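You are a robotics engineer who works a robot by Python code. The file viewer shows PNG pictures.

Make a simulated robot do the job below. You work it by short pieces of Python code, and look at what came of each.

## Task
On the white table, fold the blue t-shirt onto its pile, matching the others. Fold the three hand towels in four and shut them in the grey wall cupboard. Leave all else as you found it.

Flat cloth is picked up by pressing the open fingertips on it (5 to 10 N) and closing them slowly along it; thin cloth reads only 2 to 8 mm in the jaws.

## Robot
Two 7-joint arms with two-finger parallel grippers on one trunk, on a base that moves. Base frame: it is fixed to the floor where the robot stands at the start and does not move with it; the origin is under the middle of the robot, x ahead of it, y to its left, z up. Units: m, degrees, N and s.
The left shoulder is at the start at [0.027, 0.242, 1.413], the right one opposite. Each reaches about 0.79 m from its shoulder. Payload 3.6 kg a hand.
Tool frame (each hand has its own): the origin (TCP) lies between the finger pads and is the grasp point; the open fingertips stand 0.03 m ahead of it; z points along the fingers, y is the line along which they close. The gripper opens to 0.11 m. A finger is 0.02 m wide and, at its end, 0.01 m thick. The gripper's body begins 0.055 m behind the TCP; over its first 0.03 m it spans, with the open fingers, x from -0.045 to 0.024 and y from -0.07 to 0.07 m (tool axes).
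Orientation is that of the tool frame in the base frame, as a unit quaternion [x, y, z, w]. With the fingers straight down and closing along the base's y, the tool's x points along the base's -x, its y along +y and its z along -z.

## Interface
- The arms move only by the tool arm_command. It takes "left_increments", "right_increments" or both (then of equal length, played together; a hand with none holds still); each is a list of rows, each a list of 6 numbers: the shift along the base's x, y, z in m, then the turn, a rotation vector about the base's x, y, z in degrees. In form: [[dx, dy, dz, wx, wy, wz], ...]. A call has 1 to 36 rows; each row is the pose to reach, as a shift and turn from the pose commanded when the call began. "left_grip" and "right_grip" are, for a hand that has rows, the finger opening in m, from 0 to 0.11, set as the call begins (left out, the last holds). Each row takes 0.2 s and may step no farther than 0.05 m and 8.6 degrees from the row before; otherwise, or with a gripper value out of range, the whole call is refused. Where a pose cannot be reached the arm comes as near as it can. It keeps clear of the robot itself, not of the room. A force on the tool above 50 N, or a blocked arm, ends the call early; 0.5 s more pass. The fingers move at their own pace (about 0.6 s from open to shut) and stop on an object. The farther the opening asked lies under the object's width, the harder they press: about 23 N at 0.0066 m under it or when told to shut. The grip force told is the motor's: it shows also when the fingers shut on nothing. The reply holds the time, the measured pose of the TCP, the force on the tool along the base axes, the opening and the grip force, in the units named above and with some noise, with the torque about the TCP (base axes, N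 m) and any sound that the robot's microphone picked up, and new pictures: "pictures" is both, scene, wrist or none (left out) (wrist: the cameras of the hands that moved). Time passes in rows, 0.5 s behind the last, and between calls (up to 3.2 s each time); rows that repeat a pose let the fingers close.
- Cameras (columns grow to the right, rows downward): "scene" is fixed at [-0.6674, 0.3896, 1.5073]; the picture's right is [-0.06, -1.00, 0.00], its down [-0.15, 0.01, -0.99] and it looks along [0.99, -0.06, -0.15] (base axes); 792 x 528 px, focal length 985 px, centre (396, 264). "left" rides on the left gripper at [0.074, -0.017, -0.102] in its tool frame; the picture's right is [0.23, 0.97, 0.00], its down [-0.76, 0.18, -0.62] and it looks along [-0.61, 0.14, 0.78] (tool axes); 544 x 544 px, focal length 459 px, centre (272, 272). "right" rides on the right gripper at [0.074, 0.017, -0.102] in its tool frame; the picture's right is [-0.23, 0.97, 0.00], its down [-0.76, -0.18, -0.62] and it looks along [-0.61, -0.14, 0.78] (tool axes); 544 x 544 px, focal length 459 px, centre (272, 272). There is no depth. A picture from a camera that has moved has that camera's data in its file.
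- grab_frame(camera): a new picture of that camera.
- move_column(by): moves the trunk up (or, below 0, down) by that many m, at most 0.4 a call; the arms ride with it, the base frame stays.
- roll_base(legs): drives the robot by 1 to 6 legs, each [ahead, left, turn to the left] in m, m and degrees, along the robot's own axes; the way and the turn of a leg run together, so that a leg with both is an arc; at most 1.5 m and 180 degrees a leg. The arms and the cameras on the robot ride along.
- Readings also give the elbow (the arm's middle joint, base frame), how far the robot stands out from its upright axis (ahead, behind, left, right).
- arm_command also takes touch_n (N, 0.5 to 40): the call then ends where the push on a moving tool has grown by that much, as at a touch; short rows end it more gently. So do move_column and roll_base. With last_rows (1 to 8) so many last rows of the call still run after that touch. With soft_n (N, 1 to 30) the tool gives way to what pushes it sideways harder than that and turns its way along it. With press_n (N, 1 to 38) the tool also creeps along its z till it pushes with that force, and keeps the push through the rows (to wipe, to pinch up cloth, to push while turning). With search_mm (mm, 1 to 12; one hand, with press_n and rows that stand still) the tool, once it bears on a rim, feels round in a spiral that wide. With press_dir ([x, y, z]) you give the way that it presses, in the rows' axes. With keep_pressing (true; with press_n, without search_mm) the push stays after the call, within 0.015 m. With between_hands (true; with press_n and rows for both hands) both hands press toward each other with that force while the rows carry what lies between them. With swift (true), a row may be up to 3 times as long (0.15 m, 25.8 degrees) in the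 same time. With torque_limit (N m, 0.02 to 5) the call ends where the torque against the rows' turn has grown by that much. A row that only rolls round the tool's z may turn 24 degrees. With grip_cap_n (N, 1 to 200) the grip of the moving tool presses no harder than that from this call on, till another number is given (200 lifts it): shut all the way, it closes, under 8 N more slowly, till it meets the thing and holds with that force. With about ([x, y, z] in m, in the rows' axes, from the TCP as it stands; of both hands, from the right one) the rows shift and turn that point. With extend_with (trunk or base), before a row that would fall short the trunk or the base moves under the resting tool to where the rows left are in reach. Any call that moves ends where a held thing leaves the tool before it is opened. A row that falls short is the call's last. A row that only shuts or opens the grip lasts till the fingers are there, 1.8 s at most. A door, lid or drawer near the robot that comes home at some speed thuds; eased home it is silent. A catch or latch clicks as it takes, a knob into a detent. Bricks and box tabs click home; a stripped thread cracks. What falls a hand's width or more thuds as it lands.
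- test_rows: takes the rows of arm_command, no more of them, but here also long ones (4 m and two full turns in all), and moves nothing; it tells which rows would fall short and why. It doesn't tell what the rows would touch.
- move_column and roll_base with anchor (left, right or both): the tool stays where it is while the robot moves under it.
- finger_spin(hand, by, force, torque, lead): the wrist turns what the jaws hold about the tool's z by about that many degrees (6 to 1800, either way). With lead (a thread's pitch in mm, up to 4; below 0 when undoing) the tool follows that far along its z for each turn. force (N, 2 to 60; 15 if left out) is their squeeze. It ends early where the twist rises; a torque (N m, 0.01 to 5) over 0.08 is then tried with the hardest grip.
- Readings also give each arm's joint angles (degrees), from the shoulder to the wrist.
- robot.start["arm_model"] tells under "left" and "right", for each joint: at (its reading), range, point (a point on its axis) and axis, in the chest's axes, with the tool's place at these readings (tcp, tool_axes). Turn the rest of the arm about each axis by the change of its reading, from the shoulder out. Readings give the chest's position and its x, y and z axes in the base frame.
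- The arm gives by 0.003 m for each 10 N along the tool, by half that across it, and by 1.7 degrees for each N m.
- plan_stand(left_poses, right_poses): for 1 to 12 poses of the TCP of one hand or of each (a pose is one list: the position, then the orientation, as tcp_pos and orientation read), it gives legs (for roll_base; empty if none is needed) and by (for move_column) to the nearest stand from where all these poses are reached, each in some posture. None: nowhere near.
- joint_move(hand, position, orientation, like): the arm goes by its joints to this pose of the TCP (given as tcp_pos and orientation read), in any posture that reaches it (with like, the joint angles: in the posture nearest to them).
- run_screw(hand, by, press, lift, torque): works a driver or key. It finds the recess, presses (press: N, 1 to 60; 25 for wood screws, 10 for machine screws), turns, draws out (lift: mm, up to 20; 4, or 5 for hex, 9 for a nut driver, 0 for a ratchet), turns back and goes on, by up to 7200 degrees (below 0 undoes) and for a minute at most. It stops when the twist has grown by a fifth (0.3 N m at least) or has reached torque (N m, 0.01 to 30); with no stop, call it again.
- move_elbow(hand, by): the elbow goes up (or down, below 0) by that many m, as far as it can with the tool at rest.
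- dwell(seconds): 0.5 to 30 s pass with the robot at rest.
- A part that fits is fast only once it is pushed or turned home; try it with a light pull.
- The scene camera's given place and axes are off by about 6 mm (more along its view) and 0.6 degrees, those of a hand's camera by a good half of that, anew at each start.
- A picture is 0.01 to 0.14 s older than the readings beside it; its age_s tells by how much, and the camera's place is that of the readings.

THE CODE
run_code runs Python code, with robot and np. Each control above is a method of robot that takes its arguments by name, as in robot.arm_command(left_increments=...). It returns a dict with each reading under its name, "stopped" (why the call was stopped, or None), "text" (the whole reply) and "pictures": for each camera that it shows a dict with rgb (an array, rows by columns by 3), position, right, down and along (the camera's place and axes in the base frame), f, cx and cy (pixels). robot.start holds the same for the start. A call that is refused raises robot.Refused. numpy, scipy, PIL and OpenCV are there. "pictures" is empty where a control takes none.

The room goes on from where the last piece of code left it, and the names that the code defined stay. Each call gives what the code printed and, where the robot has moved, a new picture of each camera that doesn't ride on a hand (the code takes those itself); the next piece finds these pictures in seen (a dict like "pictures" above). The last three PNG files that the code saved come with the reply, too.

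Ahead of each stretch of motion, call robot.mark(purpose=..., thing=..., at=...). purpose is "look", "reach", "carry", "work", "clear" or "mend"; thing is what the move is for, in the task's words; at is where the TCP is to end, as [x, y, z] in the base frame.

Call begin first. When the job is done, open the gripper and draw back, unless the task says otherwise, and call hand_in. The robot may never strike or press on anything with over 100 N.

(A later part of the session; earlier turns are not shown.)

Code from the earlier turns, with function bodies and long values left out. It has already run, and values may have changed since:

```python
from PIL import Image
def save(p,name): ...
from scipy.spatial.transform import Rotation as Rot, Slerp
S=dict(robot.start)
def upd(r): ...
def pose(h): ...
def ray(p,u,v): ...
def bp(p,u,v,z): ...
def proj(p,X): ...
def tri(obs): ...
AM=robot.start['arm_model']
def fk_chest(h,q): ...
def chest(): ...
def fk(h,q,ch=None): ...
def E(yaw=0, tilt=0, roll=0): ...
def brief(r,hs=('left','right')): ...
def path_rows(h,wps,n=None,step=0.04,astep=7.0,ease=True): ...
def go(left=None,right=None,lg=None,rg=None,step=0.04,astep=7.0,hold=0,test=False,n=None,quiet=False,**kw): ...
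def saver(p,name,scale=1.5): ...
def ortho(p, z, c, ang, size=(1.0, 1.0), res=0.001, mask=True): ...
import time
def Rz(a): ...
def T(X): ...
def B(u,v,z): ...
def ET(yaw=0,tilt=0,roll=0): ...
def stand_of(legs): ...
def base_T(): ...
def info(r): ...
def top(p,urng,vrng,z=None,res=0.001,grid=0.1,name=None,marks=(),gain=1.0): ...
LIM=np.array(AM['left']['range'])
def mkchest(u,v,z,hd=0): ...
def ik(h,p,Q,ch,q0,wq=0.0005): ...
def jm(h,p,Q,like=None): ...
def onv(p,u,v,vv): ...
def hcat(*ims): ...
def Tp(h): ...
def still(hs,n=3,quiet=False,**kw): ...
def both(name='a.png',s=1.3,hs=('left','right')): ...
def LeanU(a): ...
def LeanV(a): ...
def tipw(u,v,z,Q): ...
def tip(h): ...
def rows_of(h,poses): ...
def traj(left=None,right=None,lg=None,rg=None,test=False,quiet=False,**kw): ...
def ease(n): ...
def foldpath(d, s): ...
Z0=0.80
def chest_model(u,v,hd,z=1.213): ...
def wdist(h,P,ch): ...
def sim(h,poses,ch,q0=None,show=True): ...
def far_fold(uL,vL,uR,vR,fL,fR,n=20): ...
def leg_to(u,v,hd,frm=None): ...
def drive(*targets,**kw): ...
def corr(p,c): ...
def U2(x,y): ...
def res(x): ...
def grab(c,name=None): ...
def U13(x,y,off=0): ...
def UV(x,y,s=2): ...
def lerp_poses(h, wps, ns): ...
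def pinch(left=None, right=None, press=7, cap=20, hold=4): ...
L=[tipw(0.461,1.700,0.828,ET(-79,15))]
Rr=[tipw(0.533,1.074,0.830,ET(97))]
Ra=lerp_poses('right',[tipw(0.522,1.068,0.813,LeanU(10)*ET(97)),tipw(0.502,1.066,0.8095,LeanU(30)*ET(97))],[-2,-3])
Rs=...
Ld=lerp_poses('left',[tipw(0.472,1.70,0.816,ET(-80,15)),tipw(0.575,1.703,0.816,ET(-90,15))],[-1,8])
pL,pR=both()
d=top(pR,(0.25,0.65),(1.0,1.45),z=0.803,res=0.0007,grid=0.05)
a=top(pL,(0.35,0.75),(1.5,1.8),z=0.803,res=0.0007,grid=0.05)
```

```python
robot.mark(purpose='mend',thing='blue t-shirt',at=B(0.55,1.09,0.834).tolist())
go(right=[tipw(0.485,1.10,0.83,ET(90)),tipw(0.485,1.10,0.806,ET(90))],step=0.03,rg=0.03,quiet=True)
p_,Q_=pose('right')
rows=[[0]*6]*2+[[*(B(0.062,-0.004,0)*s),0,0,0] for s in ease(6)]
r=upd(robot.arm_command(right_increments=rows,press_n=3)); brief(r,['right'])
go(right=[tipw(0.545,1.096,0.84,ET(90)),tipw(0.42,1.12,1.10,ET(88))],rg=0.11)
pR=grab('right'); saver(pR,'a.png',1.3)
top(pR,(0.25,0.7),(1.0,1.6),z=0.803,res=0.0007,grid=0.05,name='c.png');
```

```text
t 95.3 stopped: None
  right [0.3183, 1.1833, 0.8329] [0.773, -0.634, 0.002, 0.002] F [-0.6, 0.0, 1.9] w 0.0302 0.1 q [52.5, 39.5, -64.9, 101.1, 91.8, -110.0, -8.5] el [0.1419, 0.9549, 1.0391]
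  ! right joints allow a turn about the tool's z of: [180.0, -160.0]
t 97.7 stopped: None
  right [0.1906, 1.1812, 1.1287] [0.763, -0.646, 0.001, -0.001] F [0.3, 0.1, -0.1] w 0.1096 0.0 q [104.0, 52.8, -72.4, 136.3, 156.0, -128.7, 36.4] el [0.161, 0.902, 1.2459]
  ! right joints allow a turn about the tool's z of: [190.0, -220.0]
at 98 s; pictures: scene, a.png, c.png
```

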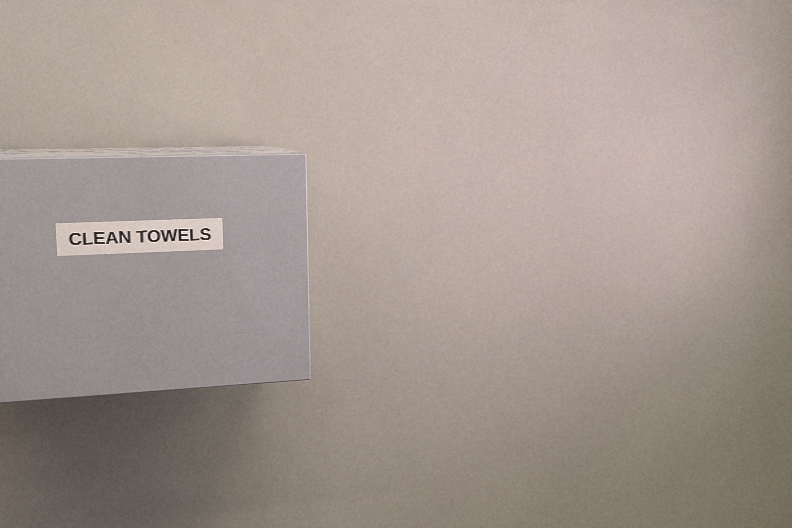

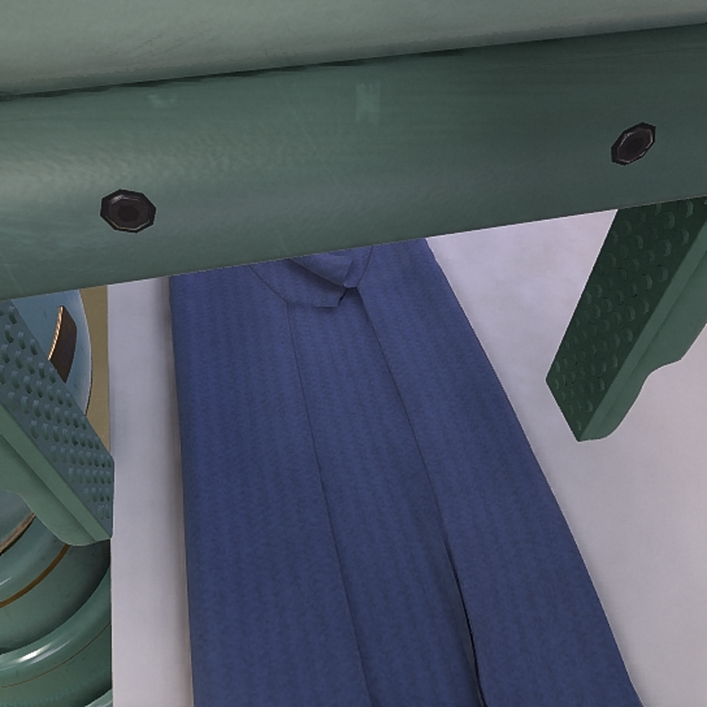

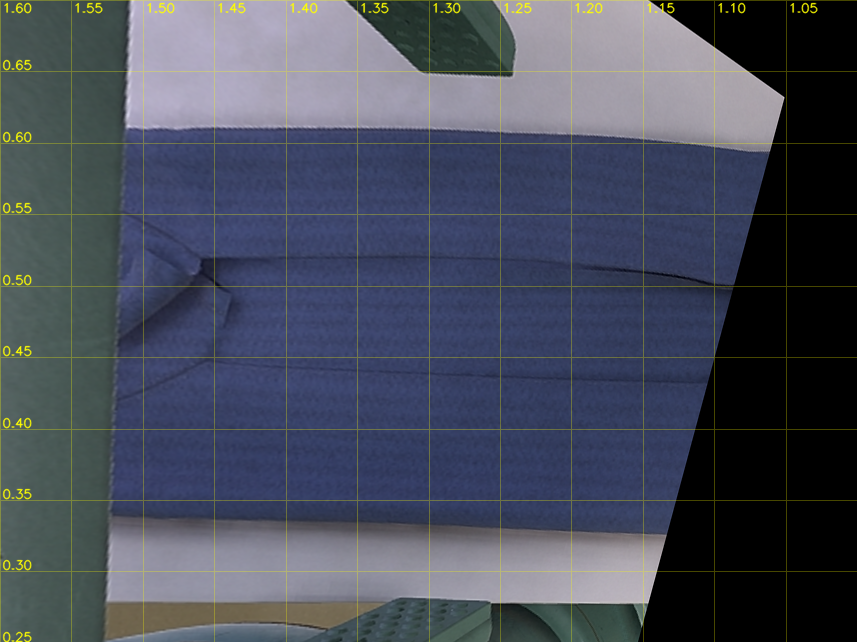

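```python
def long_fold(uL0,uL1,uR0,uR1,v0,v1,n=24,tL=(15,-55),tR=(-15,40)):
    d=(v0-v1)/2; vf=(v0+v1)/2; L=[];R=[]
    ss=np.concatenate([ease(n//2)*0.5,0.5+ease(n//2)*0.5])
    for s in ss:
        x,h=foldpath(d,s); z=Z0+max(h,0.016)
        L.append(tipw(uL0+(uL1-uL0)*s,vf-x,z,ET(-90,tL[0]+(tL[1]-tL[0])*s)))
        R.append(tipw(uR0+(uR1-uR0)*s,vf-x,z,ET(90,tR[0]+(tR[1]-tR[0])*s)))
    return L,R
Lf,Rf=long_fold(0.575,0.56,0.375,0.36,1.702,1.054)
def rng(h,ps,ch): 
    d=[wdist(h,x,ch) for x in ps]; return round(min(d),3),round(max(d),3)
for A in ((0.03,1.56,-10),(0.03,1.60,-10),(0.05,1.58,-5),(0.03,1.58,-20),(0.05,1.55,0),(0.06,1.58,10)):
    ch=chest_model(*A); print('A',A,rng('left',Lf[:12],ch),rng('right',Rf[:12],ch))
for A in ((0.08,1.18,-40),(0.08,1.12,-30),(0.08,1.10,-20),(0.10,1.2,-45),(0.1,1.05,-15)):
    ch=chest_model(*A); print('B',A,rng('left',Lf[11:],ch),rng('right',Rf[11:],ch))
ch=chest_model(0.03,1.58,-10)
oL=sim('left',Lf[:12:3]+[Lf[11]],ch,[70,50,-80,70,110,-80,-30]); oR=sim('right',Rf[:12:3]+[Rf[11]],ch,[70,10,-65,60,95,-105,30])
ch=chest_model(0.08,1.14,-30)
sim('left',Lf[11::3],ch,oL[-1][0]); sim('right',Rf[11::3],ch,oR[-1][0]);
```

```text
A (0.03, 1.56, -10) (np.float64(0.453), np.float64(0.657)) (np.float64(0.335), np.float64(0.574))
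A (0.03, 1.6, -10) (np.float64(0.463), np.float64(0.687)) (np.float64(0.335), np.float64(0.544))
A (0.05, 1.58, -5) (np.float64(0.46), np.float64(0.678)) (np.float64(0.295), np.float64(0.533))
A (0.03, 1.58, -20) (np.float64(0.417), np.float64(0.631)) (np.float64(0.376), np.float64(0.585))
A (0.05, 1.55, 0) (np.float64(0.475), np.float64(0.674)) (np.float64(0.276), np.float64(0.543))
A (0.06, 1.58, 10) (np.float64(0.514), np.float64(0.723)) (np.float64(0.23), np.float64(0.483))
B (0.08, 1.18, -40) (np.float64(0.299), np.float64(0.592)) (np.float64(0.41), np.float64(0.555))
B (0.08, 1.12, -30) (np.float64(0.322), np.float64(0.586)) (np.float64(0.394), np.float64(0.583))
B (0.08, 1.1, -20) (np.float64(0.355), np.float64(0.609)) (np.float64(0.367), np.float64(0.581))
B (0.1, 1.2, -45) (np.float64(0.27), np.float64(0.579)) (np.float64(0.404), np.float64(0.535))
B (0.1, 1.05, -15) (np.float64(0.349), np.float64(0.582)) (np.float64(0.358), np.float64(0.604))
left [0.575 1.707 0.852] [ 71.  44. -83.  87. 103. -79. -16.] 0.0 0.0 [0.387 1.961 1.106]
left [0.573 1.656 0.981] [  92.   36.  -90.   92.  119. -100.    6.] 0.0 0.0 [0.427 1.919 1.187]
left [0.571 1.56  1.077] [ 108.   14.  -96.   75.  138. -116.   18.] 0.0 0.0 [0.444 1.802 1.264]
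left [0.569 1.435 1.127] [ 109.  -22.  -90.   24.  143. -139.   18.] 0.007 1.9 [0.379 1.617 1.266]
left [0.568 1.368 1.133] [ 110.  -22.  -90.   32.  137. -130.   19.] 0.044 11.6 [0.378 1.618 1.271]
right [0.375 1.707 0.852] [  62.  -22.  -90.   70.   95. -123.   34.] 0.02 5.5 [0.301 1.433 1.051]
right [0.373 1.657 0.981] [  84.  -15.  -87.   87.  123. -128.   48.] 0.0 0.0 [0.352 1.39  1.145]
right [0.371 1.562 1.077] [  94.    5.  -77.  109.  137. -127.   49.] 0.0 0.0 [0.36  1.276 1.201]
right [0.369 1.438 1.128] [  94.   30.  -65.  122.  147. -129.   39.] 0.0 0.0 [0.307 1.149 1.206]
right [0.368 1.372 1.134] [  89.   43.  -58.  124.  151. -130.   30.] 0.0 0.0 [0.257 1.095 1.192]
left [0.568 1.368 1.133] [ 168.   80. -146.  125.  163. -153.   43.] 0.007 0.6 [0.448 1.558 1.268]
left [0.566 1.29  1.083] [ 141.   61. -133.  124.  149. -131.   41.] 0.0 0.0 [0.506 1.478 1.312]
left [0.564 1.198 1.008] [ 120.   37. -129.  111.  145. -122.   46.] 0.0 0.0 [0.558 1.338 1.295]
left [0.562 1.106 0.911] [ 101.   12. -130.   81.  147. -124.   46.] 0.0 0.0 [0.547 1.2   1.211]
left [0.56  1.029 0.833] [  75.  -15. -131.   21.  151. -141.   34.] 0.0 0.0 [0.437 1.094 1.084]
right [0.368 1.372 1.134] [137. -22. -90.  96. 139. -49.   6.] 0.092 17.9 [0.271 0.916 1.39 ]
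right [0.366 1.295 1.085] [114. -22. -90.  97. 122. -65.  16.] 0.035 8.1 [0.318 0.89  1.291]
right [0.364 1.203 1.012] [ 105.  -14. -100.  105.  112.  -59.   12.] 0.0 0.0 [0.321 0.84  1.246]
right [0.362 1.111 0.915] [  89.    6. -109.  111.   97.  -49.   -4.] 0.0 0.0 [0.28  0.74  1.157]
right [0.36  1.035 0.839] [  75.   21. -109.  105.  102.  -45.  -34.] 0.0 0.0 [0.212 0.687 1.09 ]
at 98 s; pictures: none, as the robot has not moved
```

```python
def zero_model(h):
    m=AM[h]; R=np.eye(3); t=np.zeros(3); ax=[];pt=[]
    for i in range(7):
        a=np.array(m['axis'][i]); a=a/np.linalg.norm(a); p=np.array(m['point'][i])
        ax.append(R@a); pt.append(R@p+t)
        Ri=Rot.from_rotvec(a*np.radians(-m['at'][i])).as_matrix(); t=R@(p-Ri@p)+t; R=R@Ri
    return np.array(ax),np.array(pt),R@np.array(m['tool_axes']).T
ZM={h:zero_model(h) for h in('left','right')}
def rotm(a,t):
    t=np.atleast_1d(t); K=np.array([[0,-a[2],a[1]],[a[2],0,-a[0]],[-a[1],a[0],0]])
    return np.eye(3)+np.sin(t)[:,None,None]*K+(1-np.cos(t))[:,None,None]*(K@K)
def sp1(w,p,q):
    p=p-np.outer(p@w,w); q=q-np.outer(q@w,w); return np.arctan2(np.cross(p,q)@w,(p*q).sum(1))
def sp2(w1,w2,p,q,sg):
    c=w1@w2; al=(c*(p@w2)-q@w1)/(c*c-1); be=(c*(q@w1)-p@w2)/(c*c-1); x=np.cross(w1,w2)
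    g2=((p*p).sum(1)-al**2-be**2-2*al*be*c)/(x@x); ok=g2>=0
    z=al[:,None]*w1+be[:,None]*w2+sg*np.sqrt(np.maximum(g2,0))[:,None]*x
    return sp1(w1,z,q),sp1(w2,p,z),ok
Q4=np.radians(np.linspace(12,150,300))
def _d4(h):
    ax,pt,_=ZM[h]; W=pt[3]+rotm(ax[3],Q4)@(pt[5]-pt[3]); return np.linalg.norm(W-pt[1],axis=1)
D4={h:_d4(h) for h in ZM}
Q3=np.radians(np.arange(-145,20,5.0))
def aik(h,P,ch,branch=-1):
    # all postures over the swivel; returns q (n,7), margin (deg), elbow (n,3)
    ax,pt,R0_=ZM[h]; p,Q=P; c,C=ch
    Rt=C.T@Q.as_matrix(); W=C.T@(p-c)-0.19*Rt[:,2]-pt[1]; d=np.linalg.norm(W)
    over=max(0,d-0.598,0.243-d); dd=np.clip(d,0.243,0.598); W=W*dd/d
    q4=np.interp(-dd,-D4[h],Q4); R4=rotm(ax[3],q4)[0]; w=pt[3]+R4@(pt[5]-pt[3])-pt[1]
    R3=rotm(ax[2],Q3); pw=R3@w; out=[];els=[];oks=[]
    for sg in (1,-1):
        q1,q2,ok=sp2(ax[0],ax[1],pw,np.tile(W,(len(Q3),1)),sg)
        R123=rotm(ax[0],q1)@rotm(ax[1],q2)@R3; Rw=(R123@R4).transpose(0,2,1)@Rt@R0_.T
        for sw in (1,-1):
            q5,q6,ok2=sp2(ax[4],ax[5],np.tile(ax[6],(len(Q3),1)),Rw@ax[6],sw)
            R7=(rotm(ax[4],q5)@rotm(ax[5],q6)).transpose(0,2,1)@Rw; xx=np.cross(ax[6],[1,0,0])
            q7=sp1(ax[6],np.tile(xx,(len(Q3),1)),R7@xx)
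            out.append(np.degrees(np.stack([q1,q2,Q3,np.full(len(Q3),q4),q5,q6,q7],1))); oks.append(ok&ok2&(np.sign(q6)==branch)); els.append(c+(pt[1]+R123@(pt[3]-pt[1]))@C.T)
    q=np.vstack(out);ok=np.concatenate(oks);el=np.vstack(els)
    mg=np.minimum(q-LIM[:,0],LIM[:,1]-q); mg[:,3]=mg[:,3]*2.5; mg[:,3]=np.minimum(mg[:,3],(q[:,3]-20)*1.5)
    mg=np.minimum(mg.min(1),np.abs(q[:,5])-5); mg=np.where(ok,mg,-99)-over*1000-(5 if over>0 else 0)
    mg=np.where(el[:,2]<0.92,mg-30,mg)
    return q,mg,el
def best(h,P,ch,branch=-1):
    q,mg,el=aik(h,P,ch,branch); i=mg.argmax(); return mg[i],q[i],T(el[i])
for h in('left','right'): print(best(h,pose(h),chest()),S[h+'_joint angles'])
import itertools
def score(A,Ls,Rs,z=1.213):
    ch=chest_model(*A,z); return min([best('left',x,ch)[0] for x in Ls]+[best('right',x,ch)[0] for x in Rs])
def search(Ls,Rs,us,vs,hs,z=1.213,n=4):
    o=[(round(score(A,Ls,Rs,z),1),tuple(np.round(A,2).tolist())) for A in itertools.product(us,vs,hs)]
    o.sort(reverse=True); return o[:n]
t0=time.time()
for idx in ([0,3,6,8],[0,4,8,11],[11,14,17,20,23],[8,11,14,17,20,23],[14,17,20,23]):
    print(idx,search([Lf[i] for i in idx],[Rf[i] for i in idx],(0,0.05,0.1),np.arange(1.05,1.8,0.1),(-45,-30,-15,0,15)))
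print(time.time()-t0)
```

```text
(np.float64(61.17249577636724), array([  8.718,  58.977, -10.   , 100.787, 102.828, -99.841, -37.797]), array([0.299, 1.847, 1.048])) [78.6, 78.2, -103.7, 100.9, 111.4, -61.0, -48.4]
(np.float64(18.017801970462898), array([ 151.235,   47.92 , -125.   ,  136.263,  145.982,  -87.326,    2.272]), array([0.278, 0.877, 1.386])) [104.0, 52.8, -72.4, 136.3, 156.0, -128.7, 36.4]
[0, 3, 6, 8] [(np.float64(10.4), (0.1, 1.75, -30.0)), (np.float64(4.8), (0.1, 1.65, -15.0)), (np.float64(2.8), (0.05, 1.65, -15.0)), (np.float64(-1.1), (0.1, 1.75, -45.0))]
[0, 4, 8, 11] [(np.float64(-13.5), (0.1, 1.65, -30.0)), (np.float64(-16.0), (0.1, 1.55, -15.0)), (np.float64(-16.6), (0.1, 1.65, -45.0)), (np.float64(-21.9), (0.05, 1.55, -15.0))]
[11, 14, 17, 20, 23] [(np.float64(-17.7), (0.1, 1.25, -45.0)), (np.float64(-24.1), (0.1, 1.15, -30.0)), (np.float64(-30.3), (0.05, 1.15, -30.0)), (np.float64(-32.5), (0.1, 1.15, -45.0))]
[8, 11, 14, 17, 20, 23] [(np.float64(-42.2), (0.1, 1.25, -45.0)), (np.float64(-77.1), (0.05, 1.25, -45.0)), (np.float64(-77.9), (0.1, 1.15, -15.0)), (np.float64(-80.7), (0.1, 1.25, -30.0))]
[14, 17, 20, 23] [(np.float64(-7.5), (0.1, 1.15, -30.0)), (np.float64(-13.6), (0.1, 1.05, -15.0)), (np.float64(-14.5), (0.05, 1.05, -15.0)), (np.float64(-17.7), (0.1, 1.25, -45.0))]
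9.50240707397461
at 98 s; pictures: none, as the robot has not moved
```

```python
def keyposes(vap,sl=25,tL=(15,5,-15,-35,-50),tR=(-10,0,10,25,38)):
    vs=[1.702,(1.702+vap)/2,vap,vap-0.162,vap-0.324]; hs=[0.0,0.16,0.315,0.19,0.016]; sls=[0,sl*0.6,sl,sl*0.6,0]
    L=[tipw(u,v,Z0+h,LeanU(s)*ET(-90,t)) for u,v,h,s,t in zip([0.575,0.572,0.57,0.568,0.565],vs,hs,sls,tL)]
    R=[tipw(u,v,Z0+h,LeanU(s*0.3)*ET(90,t)) for u,v,h,s,t in zip([0.372,0.37,0.368,0.366,0.363],vs,hs,sls,tR)]
    return L,R
for z in (1.213,1.29):
  for vap in (1.55,1.65):
    L,R=keyposes(vap,30)
    for idx in ([0,1,2,3,4],[0,1,2],[2,3,4],[1,2,3,4]):
        print(z,vap,idx,search([L[i] for i in idx],[R[i] for i in idx],(0.05,0.1,0.13),np.arange(1.25,1.72,0.05),(-45,-37,-30,-22,-15,-7),z,2))
```

```text
1.213 1.55 [0, 1, 2, 3, 4] [(np.float64(-79.4), (0.1, 1.5, -45.0)), (np.float64(-82.5), (0.13, 1.5, -45.0))]
1.213 1.55 [0, 1, 2] [(np.float64(14.8), (0.1, 1.7, -15.0)), (np.float64(14.5), (0.05, 1.7, -15.0))]
1.213 1.55 [2, 3, 4] [(np.float64(-19.3), (0.13, 1.3, -15.0)), (np.float64(-21.8), (0.13, 1.25, -7.0))]
1.213 1.55 [1, 2, 3, 4] [(np.float64(-42.5), (0.13, 1.35, -22.0)), (np.float64(-46.2), (0.1, 1.35, -22.0))]
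1.213 1.65 [0, 1, 2, 3, 4] [(np.float64(-48.6), (0.13, 1.5, -30.0)), (np.float64(-56.9), (0.1, 1.55, -45.0))]
1.213 1.65 [0, 1, 2] [(np.float64(22.5), (0.05, 1.7, -7.0)), (np.float64(21.1), (0.1, 1.7, -7.0))]
1.213 1.65 [2, 3, 4] [(np.float64(-19.3), (0.13, 1.4, -15.0)), (np.float64(-21.8), (0.13, 1.35, -7.0))]
1.213 1.65 [1, 2, 3, 4] [(np.float64(-35.5), (0.13, 1.4, -15.0)), (np.float64(-36.0), (0.13, 1.45, -22.0))]
1.29 1.55 [0, 1, 2, 3, 4] [(np.float64(-101.6), (0.13, 1.5, -45.0)), (np.float64(-111.8), (0.1, 1.5, -45.0))]
1.29 1.55 [0, 1, 2] [(np.float64(13.1), (0.05, 1.7, -15.0)), (np.float64(11.5), (0.05, 1.65, -7.0))]
1.29 1.55 [2, 3, 4] [(np.float64(-30.5), (0.13, 1.25, -15.0)), (np.float64(-36.3), (0.1, 1.25, -15.0))]
1.29 1.55 [1, 2, 3, 4] [(np.float64(-63.0), (0.1, 1.4, -37.0)), (np.float64(-67.2), (0.1, 1.35, -30.0))]
1.29 1.65 [0, 1, 2, 3, 4] [(np.float64(-72.1), (0.1, 1.55, -45.0)), (np.float64(-77.4), (0.13, 1.5, -30.0))]
1.29 1.65 [0, 1, 2] [(np.float64(21.1), (0.05, 1.7, -7.0)), (np.float64(16.7), (0.1, 1.7, -15.0))]
1.29 1.65 [2, 3, 4] [(np.float64(-30.5), (0.13, 1.35, -15.0)), (np.float64(-36.3), (0.1, 1.35, -15.0))]
1.29 1.65 [1, 2, 3, 4] [(np.float64(-51.1), (0.1, 1.45, -30.0)), (np.float64(-51.3), (0.13, 1.4, -22.0))]
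at 98 s; pictures: none, as the robot has not moved
```

```python
def keyposes(vap,sL,sR,tL,tR):
    vs=[1.702,(1.702+vap)/2,vap,vap-0.162,vap-0.324]; hs=[0.0,0.16,0.315,0.19,0.016]
    L=[tipw(u,v,Z0+h,LeanV(-t)*LeanU(s)*ET(-90)) for u,v,h,s,t in zip([0.575,0.572,0.57,0.568,0.565],vs,hs,sL,tL)]
    R=[tipw(u,v,Z0+h,LeanV(t)*LeanU(s)*ET(90)) for u,v,h,s,t in zip([0.372,0.37,0.368,0.366,0.363],vs,hs,sR,tR)]
    return L,R
vap=1.66
for sL,sR,tL,tR in (((0,15,30,30,20),(0,0,0,0,0),(15,-15,-55,-55,-50),(0,25,55,50,38)),
                    ((0,20,40,35,25),(0,0,10,10,0),(15,-10,-45,-50,-50),(0,30,70,55,35)),
                    ((0,20,40,35,25),(0,5,20,15,0),(15,-20,-60,-60,-55),(0,30,70,55,40))):
    L,R=keyposes(vap,sL,sR,tL,tR)
    for idx in ([0,1,2],[2,3,4]):
        o=search([L[i] for i in idx],[R[i] for i in idx],(0.02,0.07,0.12),np.arange(1.25,1.72,0.05),(-45,-37,-30,-22,-15,-7,0),1.213,3)
        ch=chest_model(*o[0][1])
        print(idx,o,[int(best('left',L[i],ch)[0]) for i in idx],[int(best('right',R[i],ch)[0]) for i in idx])
```

```text
[0, 1, 2] [(np.float64(13.6), (0.02, 1.6, 0.0)), (np.float64(13.3), (0.07, 1.65, -15.0)), (np.float64(12.3), (0.07, 1.6, 0.0))] [45, 36, 13] [17, 39, 36]
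[2, 3, 4] [(np.float64(4.5), (0.07, 1.35, -7.0)), (np.float64(3.5), (0.07, 1.4, -15.0)), (np.float64(2.8), (0.12, 1.35, -7.0))] [17, 18, 4] [4, 32, 57]
[0, 1, 2] [(np.float64(19.8), (0.02, 1.7, -15.0)), (np.float64(19.4), (0.02, 1.65, -7.0)), (np.float64(15.8), (0.07, 1.7, -22.0))] [56, 45, 22] [19, 43, 37]
[2, 3, 4] [(np.float64(7.4), (0.07, 1.35, -7.0)), (np.float64(5.1), (0.07, 1.3, 0.0)), (np.float64(3.6), (0.02, 1.45, -30.0))] [14, 21, 7] [7, 33, 56]
[0, 1, 2] [(np.float64(13.2), (0.02, 1.7, -15.0)), (np.float64(12.2), (0.02, 1.7, -22.0)), (np.float64(10.7), (0.02, 1.65, -15.0))] [56, 38, 13] [19, 44, 17]
[2, 3, 4] [(np.float64(2.9), (0.07, 1.35, -7.0)), (np.float64(1.9), (0.02, 1.4, -22.0)), (np.float64(1.1), (0.07, 1.3, 0.0))] [16, 17, 2] [3, 32, 57]
at 98 s; pictures: none, as the robot has not moved
```

```python
robot.mark(purpose='reach',thing='blue t-shirt',at=B(0.372,1.70,0.835).tolist())
drive((0.025,1.66,-10),anchor='left')
print(tip('left'),tip('right'))
pR=grab('right'); saver(pR,'a.png',1.3)
top(pR,(0.25,0.7),(1.35,1.85),z=0.805,res=0.0007,grid=0.05,name='c.png');
go(right=[tipw(0.37,1.69,0.835,ET(90))],test=True)
```

```text
t 104.7 stopped: None
  left [0.2287, 1.7879, 0.8429] [0.633, 0.763, -0.084, 0.102] F [0.8, 0.3, -0.7] w 0.0046 22.8 q [83.5, 32.3, -103.4, 80.8, 107.5, -64.3, -15.6] el [0.028, 2.023, 1.139]
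  right [0.0237, 1.4413, 1.1289] [0.749, -0.662, -0.001, 0.0] F [0.0, 0.1, -0.2] w 0.1096 0.1 q [104.3, 52.8, -72.4, 136.0, 156.5, -128.8, 36.3] el [-0.018, 1.1639, 1.246]
base (array([0.03 , 1.661]), -10.2) stands out [0.58, 0.31, 0.46, 0.54]
[0.578 1.7   0.814] [0.308 1.408 1.099]
11 every row is in reach
at 105 s; pictures: scene, a.png, c.png
```

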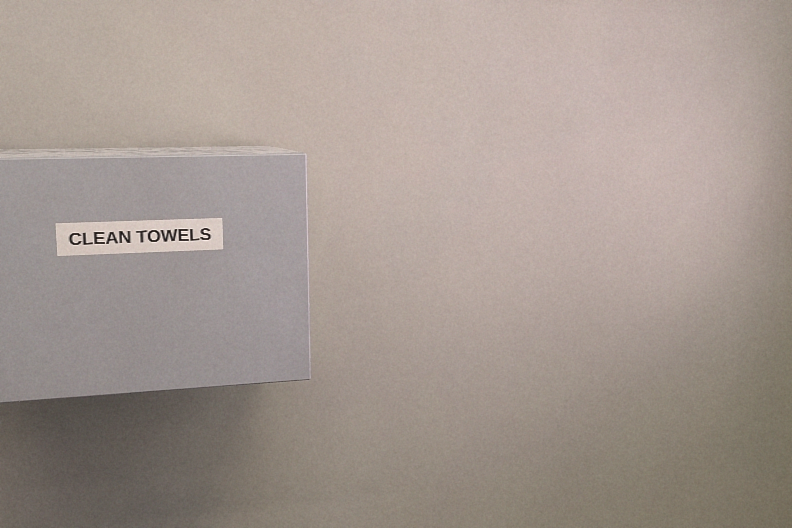

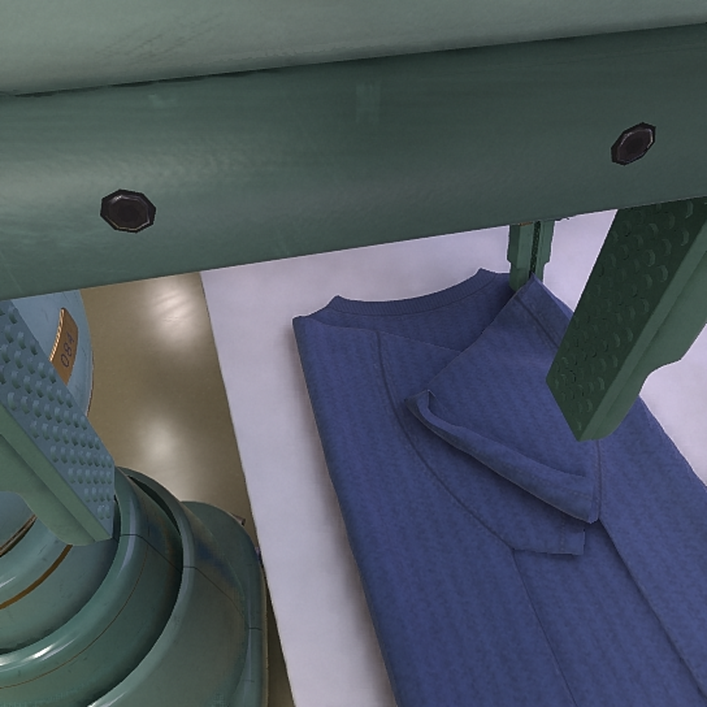

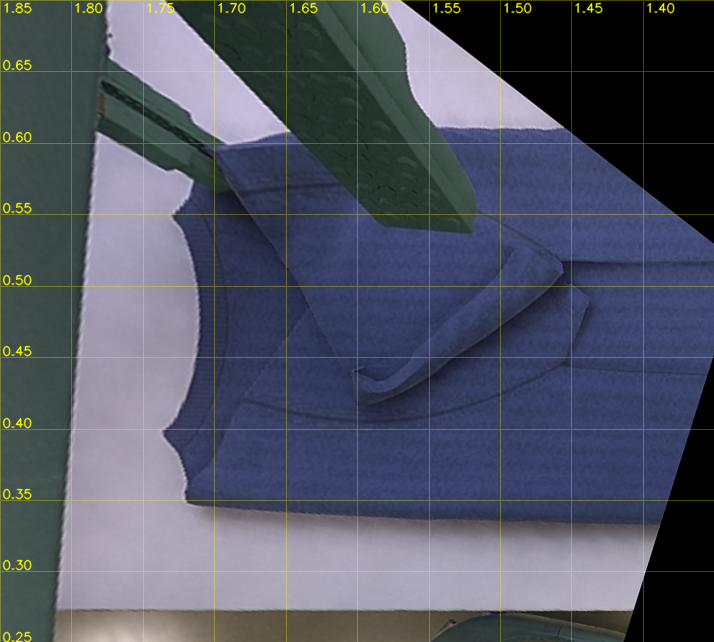

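```python
def pinch(left=None,right=None,press=7,cap=20,hold=4,shift={}):
    hs=[h for h,w in(('left',left),('right',right)) if w is not None]
    go(left=None if left is None else [left],right=None if right is None else [right],step=0.012,press_n=press,hold=hold,quiet=True)
    print('pressed',[(h,tip(h),S[h+'_contact_force']) for h in hs])
    a={}
    for h in hs:
        d=B(*shift.get(h,(0,0)),0); a[h+'_increments']=[[*(d*s),0,0,0] for s in (0.5,1,1,1,1,1)]; a[h+'_grip']=0.0
    r=upd(robot.arm_command(press_n=press,grip_cap_n=cap,**a))
    print('closed',[(h,tip(h),S[h+'_width'],S[h+'_contact_force']) for h in hs],r['stopped'])
go(right=[tipw(0.368,1.703,0.826,ET(90))],rg=0.044,quiet=True)
pR=grab('right'); a=top(pR,(0.28,0.48),(1.62,1.82),z=0.803,res=0.0004,grid=0.02,marks=[tip('right')],name='c.png'); print(tip('right'),S['right_joint angles'])
```

```text
[0.368 1.704 0.826] [62.8, -5.1, -88.2, 90.8, 94.7, -116.8, 32.6]
at 108 s; pictures: scene, c.png
```

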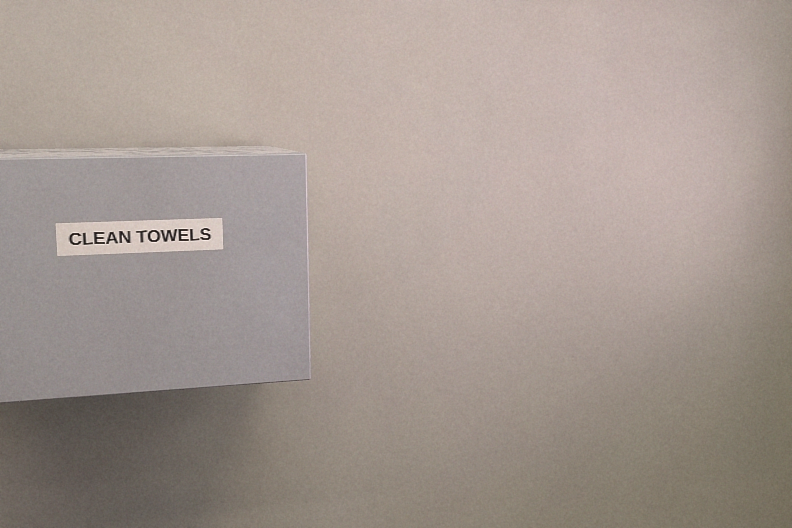

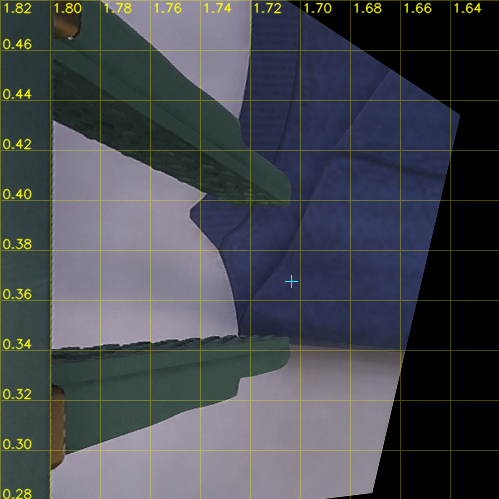

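```python
pinch(right=tipw(0.366,1.710,0.804,ET(90)),shift={'right':(0.012,0)})
pL,pR=both()
def spline_poses(keys,ns,sm=True):
    # keys: list of (tip uvz, Q); rows pass smoothly through the keys; ns rows between keys
    from scipy.interpolate import PchipInterpolator
    tk=np.concatenate([[0],np.cumsum(ns)]).astype(float); N=int(tk[-1])
    f=PchipInterpolator(tk,np.array([k[0] for k in keys],float)); sl=Slerp(tk,Rot.concatenate([k[1] for k in keys]))
    ts=ease(N+1)*N if sm else np.arange(1,N+1.)
    return [tipw(*f(min(t,N)),sl(min(t,N))) for t in ts]
def cur(h): return (tip(h),pose(h)[1])
QL=lambda t,s:LeanV(-t)*LeanU(s)*ET(-90)
QR=lambda t,s:LeanV(t)*LeanU(s)*ET(90)
L1=spline_poses([cur('left'),((0.576,1.69,0.96),QL(-10,20)),((0.572,1.655,1.115),QL(-45,40))],[7,8])
R1=spline_poses([cur('right'),((0.377,1.697,0.96),QR(30,0)),((0.375,1.662,1.115),QR(68,10))],[7,8])
traj(L1,R1,test=True)
```

```text
pressed [('right', array([0.366, 1.71 , 0.801]), [0.8, -1.9, 7.4])]
closed [('right', array([0.378, 1.71 , 0.801]), 0.0061, [-0.2, 0.4, 7.5])] None
16 every row is in reach
at 111 s; pictures: scene, a.png
```

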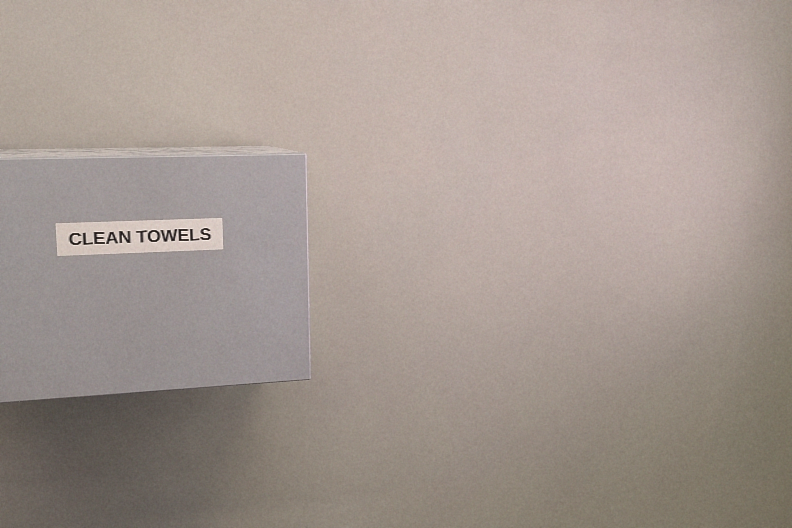

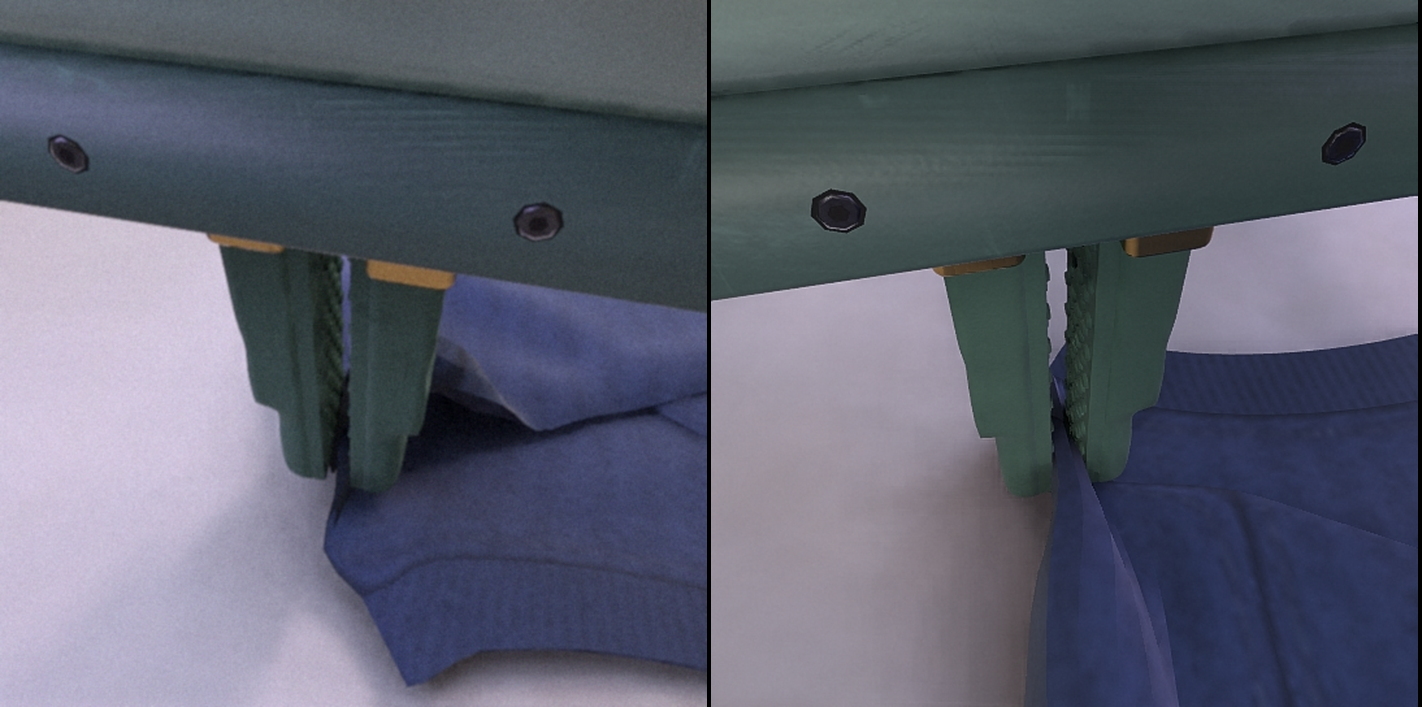

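```python
robot.mark(purpose='work',thing='blue t-shirt',at=L1[-1][0].tolist())
traj(L1,R1,grip_cap_n=200)
pL,pR=both()
for A in ((0.07,1.35,-7),(0.07,1.38,-10),(0.07,1.40,-12)):
    ch=chest_model(*A); print(A,best('left',pose('left'),ch),best('right',pose('right'),ch))
```

```text
t 114.5 stopped: None
  left [0.2182, 1.7156, 1.1311] [0.651, 0.589, 0.472, -0.078] F [-2.4, 0.4, -0.4] w 0.0046 22.3 q [130.8, -4.7, -123.4, 92.6, 126.7, -121.5, 30.4] el [0.028, 1.8309, 1.369]
  right [0.0397, 1.6751, 1.1239] [0.607, -0.561, -0.386, -0.41] F [-0.5, 0.7, -0.7] w 0.0061 22.0 q [46.4, 22.0, -39.3, 133.5, 97.7, -80.5, 10.7] el [-0.0229, 1.296, 0.996]
  ! left joints allow a turn about the tool's z of: [220.0, -100.0]
  ! right joints allow a turn about the tool's z of: [100.0, 0.0]
(0.07, 1.35, -7) (np.float64(16.175377866406464), array([ 137.378,   54.202, -130.   ,  137.53 ,   99.632, -128.407,   22.492]), array([0.357, 1.8  , 1.326])) (np.float64(6.959890781560894), array([ 91.791, -16.04 , -90.   , 100.848,  46.907, -44.565,  62.815]), array([0.407, 1.18 , 1.184]))
(0.07, 1.38, -10) (np.float64(12.828305845653176), array([ 137.834,   51.47 , -130.   ,  138.869,  106.813, -133.292,   31.186]), array([0.385, 1.803, 1.335])) (np.float64(9.600369978752799), array([ 91.718, -13.4  , -90.   , 105.093,  48.001, -43.444,  60.804]), array([0.4  , 1.178, 1.183]))
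(0.07, 1.4, -12) (np.float64(11.431932292492561), array([ 142.399,   46.818, -135.   ,  139.427,  108.936, -129.607,   34.48 ]), array([0.399, 1.795, 1.359])) (np.float64(11.424734231850314), array([ 91.708, -11.575, -90.   , 107.656,  48.982, -42.394,  59.022]), array([0.394, 1.177, 1.182]))
at 115 s; pictures: scene, a.png
```

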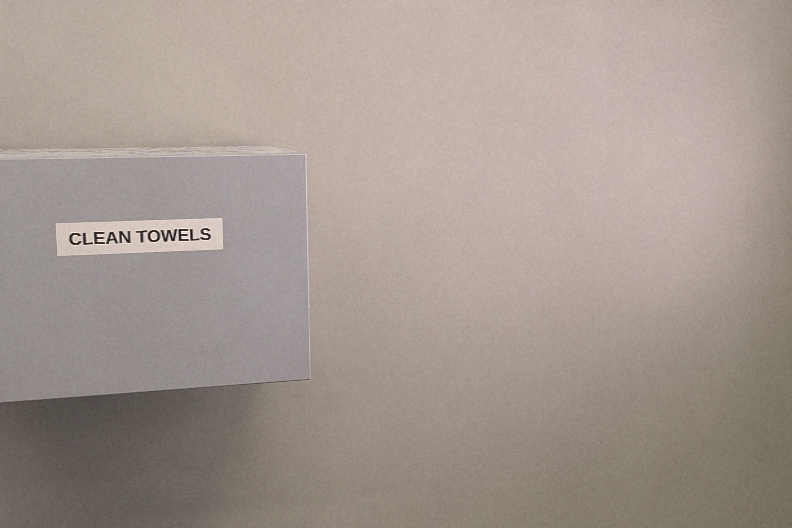

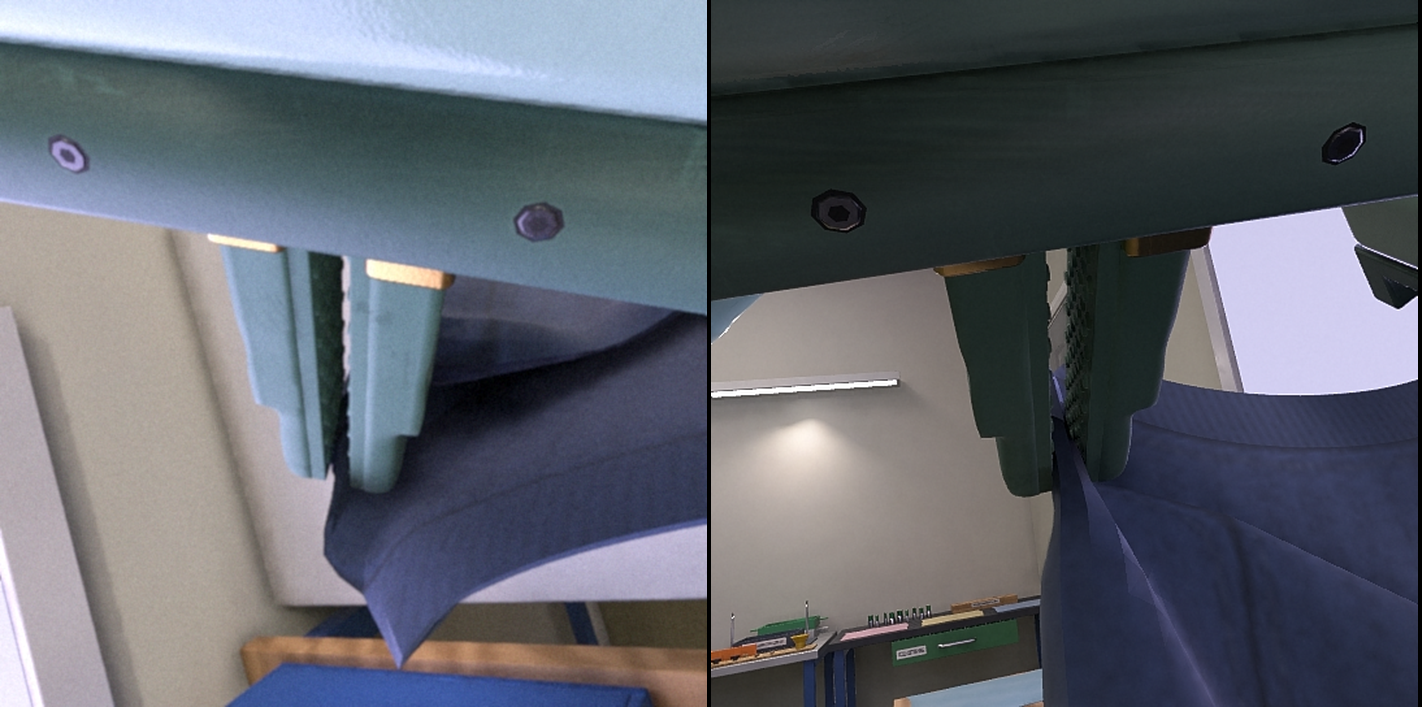

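```python
drive((0.07,1.37,-9),anchor='both')
print(tip('left'),tip('right'))
def down_path(vend,zend,n1=7,n2=7):
    tl=tip('left');tr=tip('right'); vm=(tl[1]+vend)/2; zm=(tl[2]+zend)/2+0.02
    L=spline_poses([cur('left'),((0.566,vm,zm),QL(-50,35)),((0.562,vend,zend),QL(-42,20))],[n1,n2])
    R=spline_poses([cur('right'),((0.372,vm+0.007,zm),QR(55,8)),((0.366,vend+0.008,zend),QR(38,0))],[n1,n2])
    return L,R
L2,R2=down_path(1.36,0.86)
traj(L2,R2,test=True)
L3,R3=down_path(1.30,0.82)
traj(L3,R3,test=True)
```

```text
t 120.4 stopped: None
  left [0.2162, 1.7189, 1.131] [0.652, 0.588, 0.472, -0.078] F [-2.0, 0.0, -0.2] w 0.0046 22.6 q [142.5, 33.1, -135.3, 132.8, 108.3, -118.8, 32.0] el [0.0308, 1.8221, 1.391]
  right [0.0379, 1.6778, 1.1232] [0.61, -0.558, -0.387, -0.409] F [-0.5, 0.7, -0.7] w 0.0061 21.2 q [48.7, -14.1, -62.4, 114.1, 62.4, -80.6, 24.4] el [0.0509, 1.2859, 0.9981]
  ! cut short: leg 1
base (array([0.058, 1.432]), -9.0) stands out [0.48, 0.32, 0.47, 0.31]
[0.571 1.658 1.115] [0.374 1.665 1.112]
15 left hand would fall short: row 2, 3, 4, 5, 6, 7 (row 2: the arm would meet the other arm; short by 0.013 m and 1.0 degrees; the last pose is in reach with the trunk moved by -0.15 m; with extend_with the robot looks for a place from which the rows are in reach)
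15 left hand would fall short: row 2, 3, 4, 5, 6, 7, 13, 14, 15 (row 2: the arm would meet the other arm; short by 0.011 m and 0.0 degrees; no clear posture reaches the last pose from here; it does with the base 0.0 m ahead and -0.1 to the left and the trunk moved by -0.15; with extend_with the robot looks for a place from which the rows are in reach)
at 121 s; pictures: scene
```

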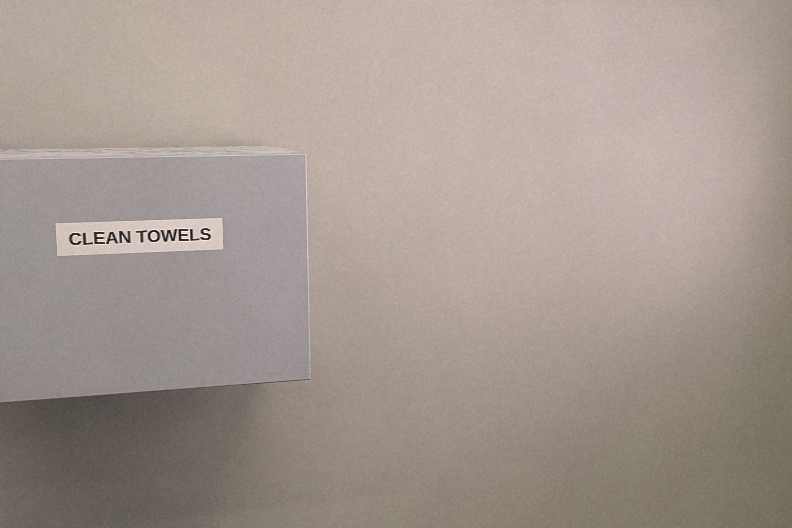

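```python
def down_path(vend,zend,mid,end,n1=7,n2=7):
    tl=tip('left');tr=tip('right'); vm=(tl[1]+vend)/2; zm=(tl[2]+zend)/2+0.02
    L=spline_poses([cur('left'),((0.566,vm,zm),QL(*mid[0])),((0.562,vend,zend),QL(*end[0]))],[n1,n2])
    R=spline_poses([cur('right'),((0.372,vm+0.007,zm),QR(*mid[1])),((0.366,vend+0.008,zend),QR(*end[1]))],[n1,n2])
    return L,R
for mid,end in ((((-40,18),(60,15)),((-30,15),(38,10))),(((-30,20),(65,15)),((-25,15),(38,10))),(((-45,10),(55,15)),((-35,15),(38,15)))):
    L2,R2=down_path(1.38,0.88,mid,end); traj(L2,R2,test=True)
    L2,R2=down_path(1.30,0.82,mid,end); traj(L2,R2,test=True)
```

```text
15 every row is in reach
15 left hand would fall short: row 14, 15 (row 14: joint 2 at its end (1 is at the shoulder); short by 0.021 m and 1.0 degrees; the last pose is in reach with the trunk moved by -0.15 m; with extend_with the robot looks for a place from which the rows are in reach)
15 every row is in reach
15 left hand would fall short: row 15 (row 15: joint 2 at its end (1 is at the shoulder); short by 0.015 m and 0.0 degrees; the last pose is in reach with the trunk moved by -0.15 m; with extend_with the robot looks for a place from which the rows are in reach)
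15 every row is in reach
15 left hand would fall short: row 13, 14, 15 (row 13: joint 2 at its end (1 is at the shoulder); short by 0.016 m and 1.0 degrees; the last pose is in reach with the trunk moved by -0.2 m; with extend_with the robot looks for a place from which the rows are in reach)
at 121 s; pictures: scene
```

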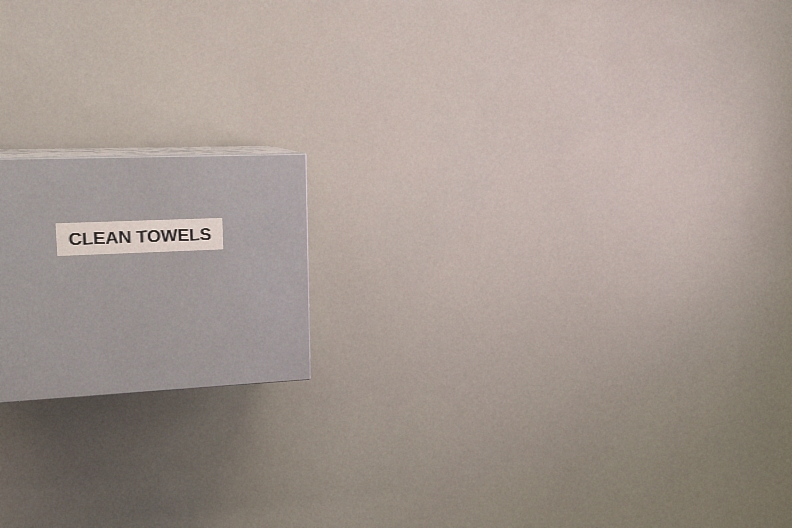

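```python
L2,R2=down_path(1.39,0.885,((-35,18),(62,15)),((-20,12),(38,10)))
if traj(L2,R2,test=True):
    robot.mark(purpose='work',thing='blue t-shirt',at=L2[-1][0].tolist())
    traj(L2,R2)
    pL,pR=both()
    top(pL,(0.3,0.75),(1.15,1.6),z=0.803,res=0.0007,grid=0.05,name='c.png',marks=[tip('left'),tip('right')])
```

```text
15 every row is in reach
t 124.4 stopped: None
  left [0.2723, 1.4619, 0.9124] [0.635, 0.746, 0.191, -0.067] F [-0.7, 0.4, -0.2] w 0.0046 22.1 q [99.9, -2.7, -118.4, 75.9, 116.6, -98.8, 27.1] el [0.1428, 1.6319, 1.2121]
  right [0.0804, 1.4232, 0.9084] [0.712, -0.617, -0.2, -0.269] F [-0.5, 0.6, 0.4] w 0.0058 21.3 q [37.7, 33.8, -63.7, 131.8, 72.4, -82.9, 5.9] el [0.0039, 1.0321, 0.9821]
  ! left joints allow a turn about the tool's z of: [210.0, -160.0]
  ! right joints allow a turn about the tool's z of: [170.0, -270.0]
at 124 s; pictures: scene, a.png, c.png
```

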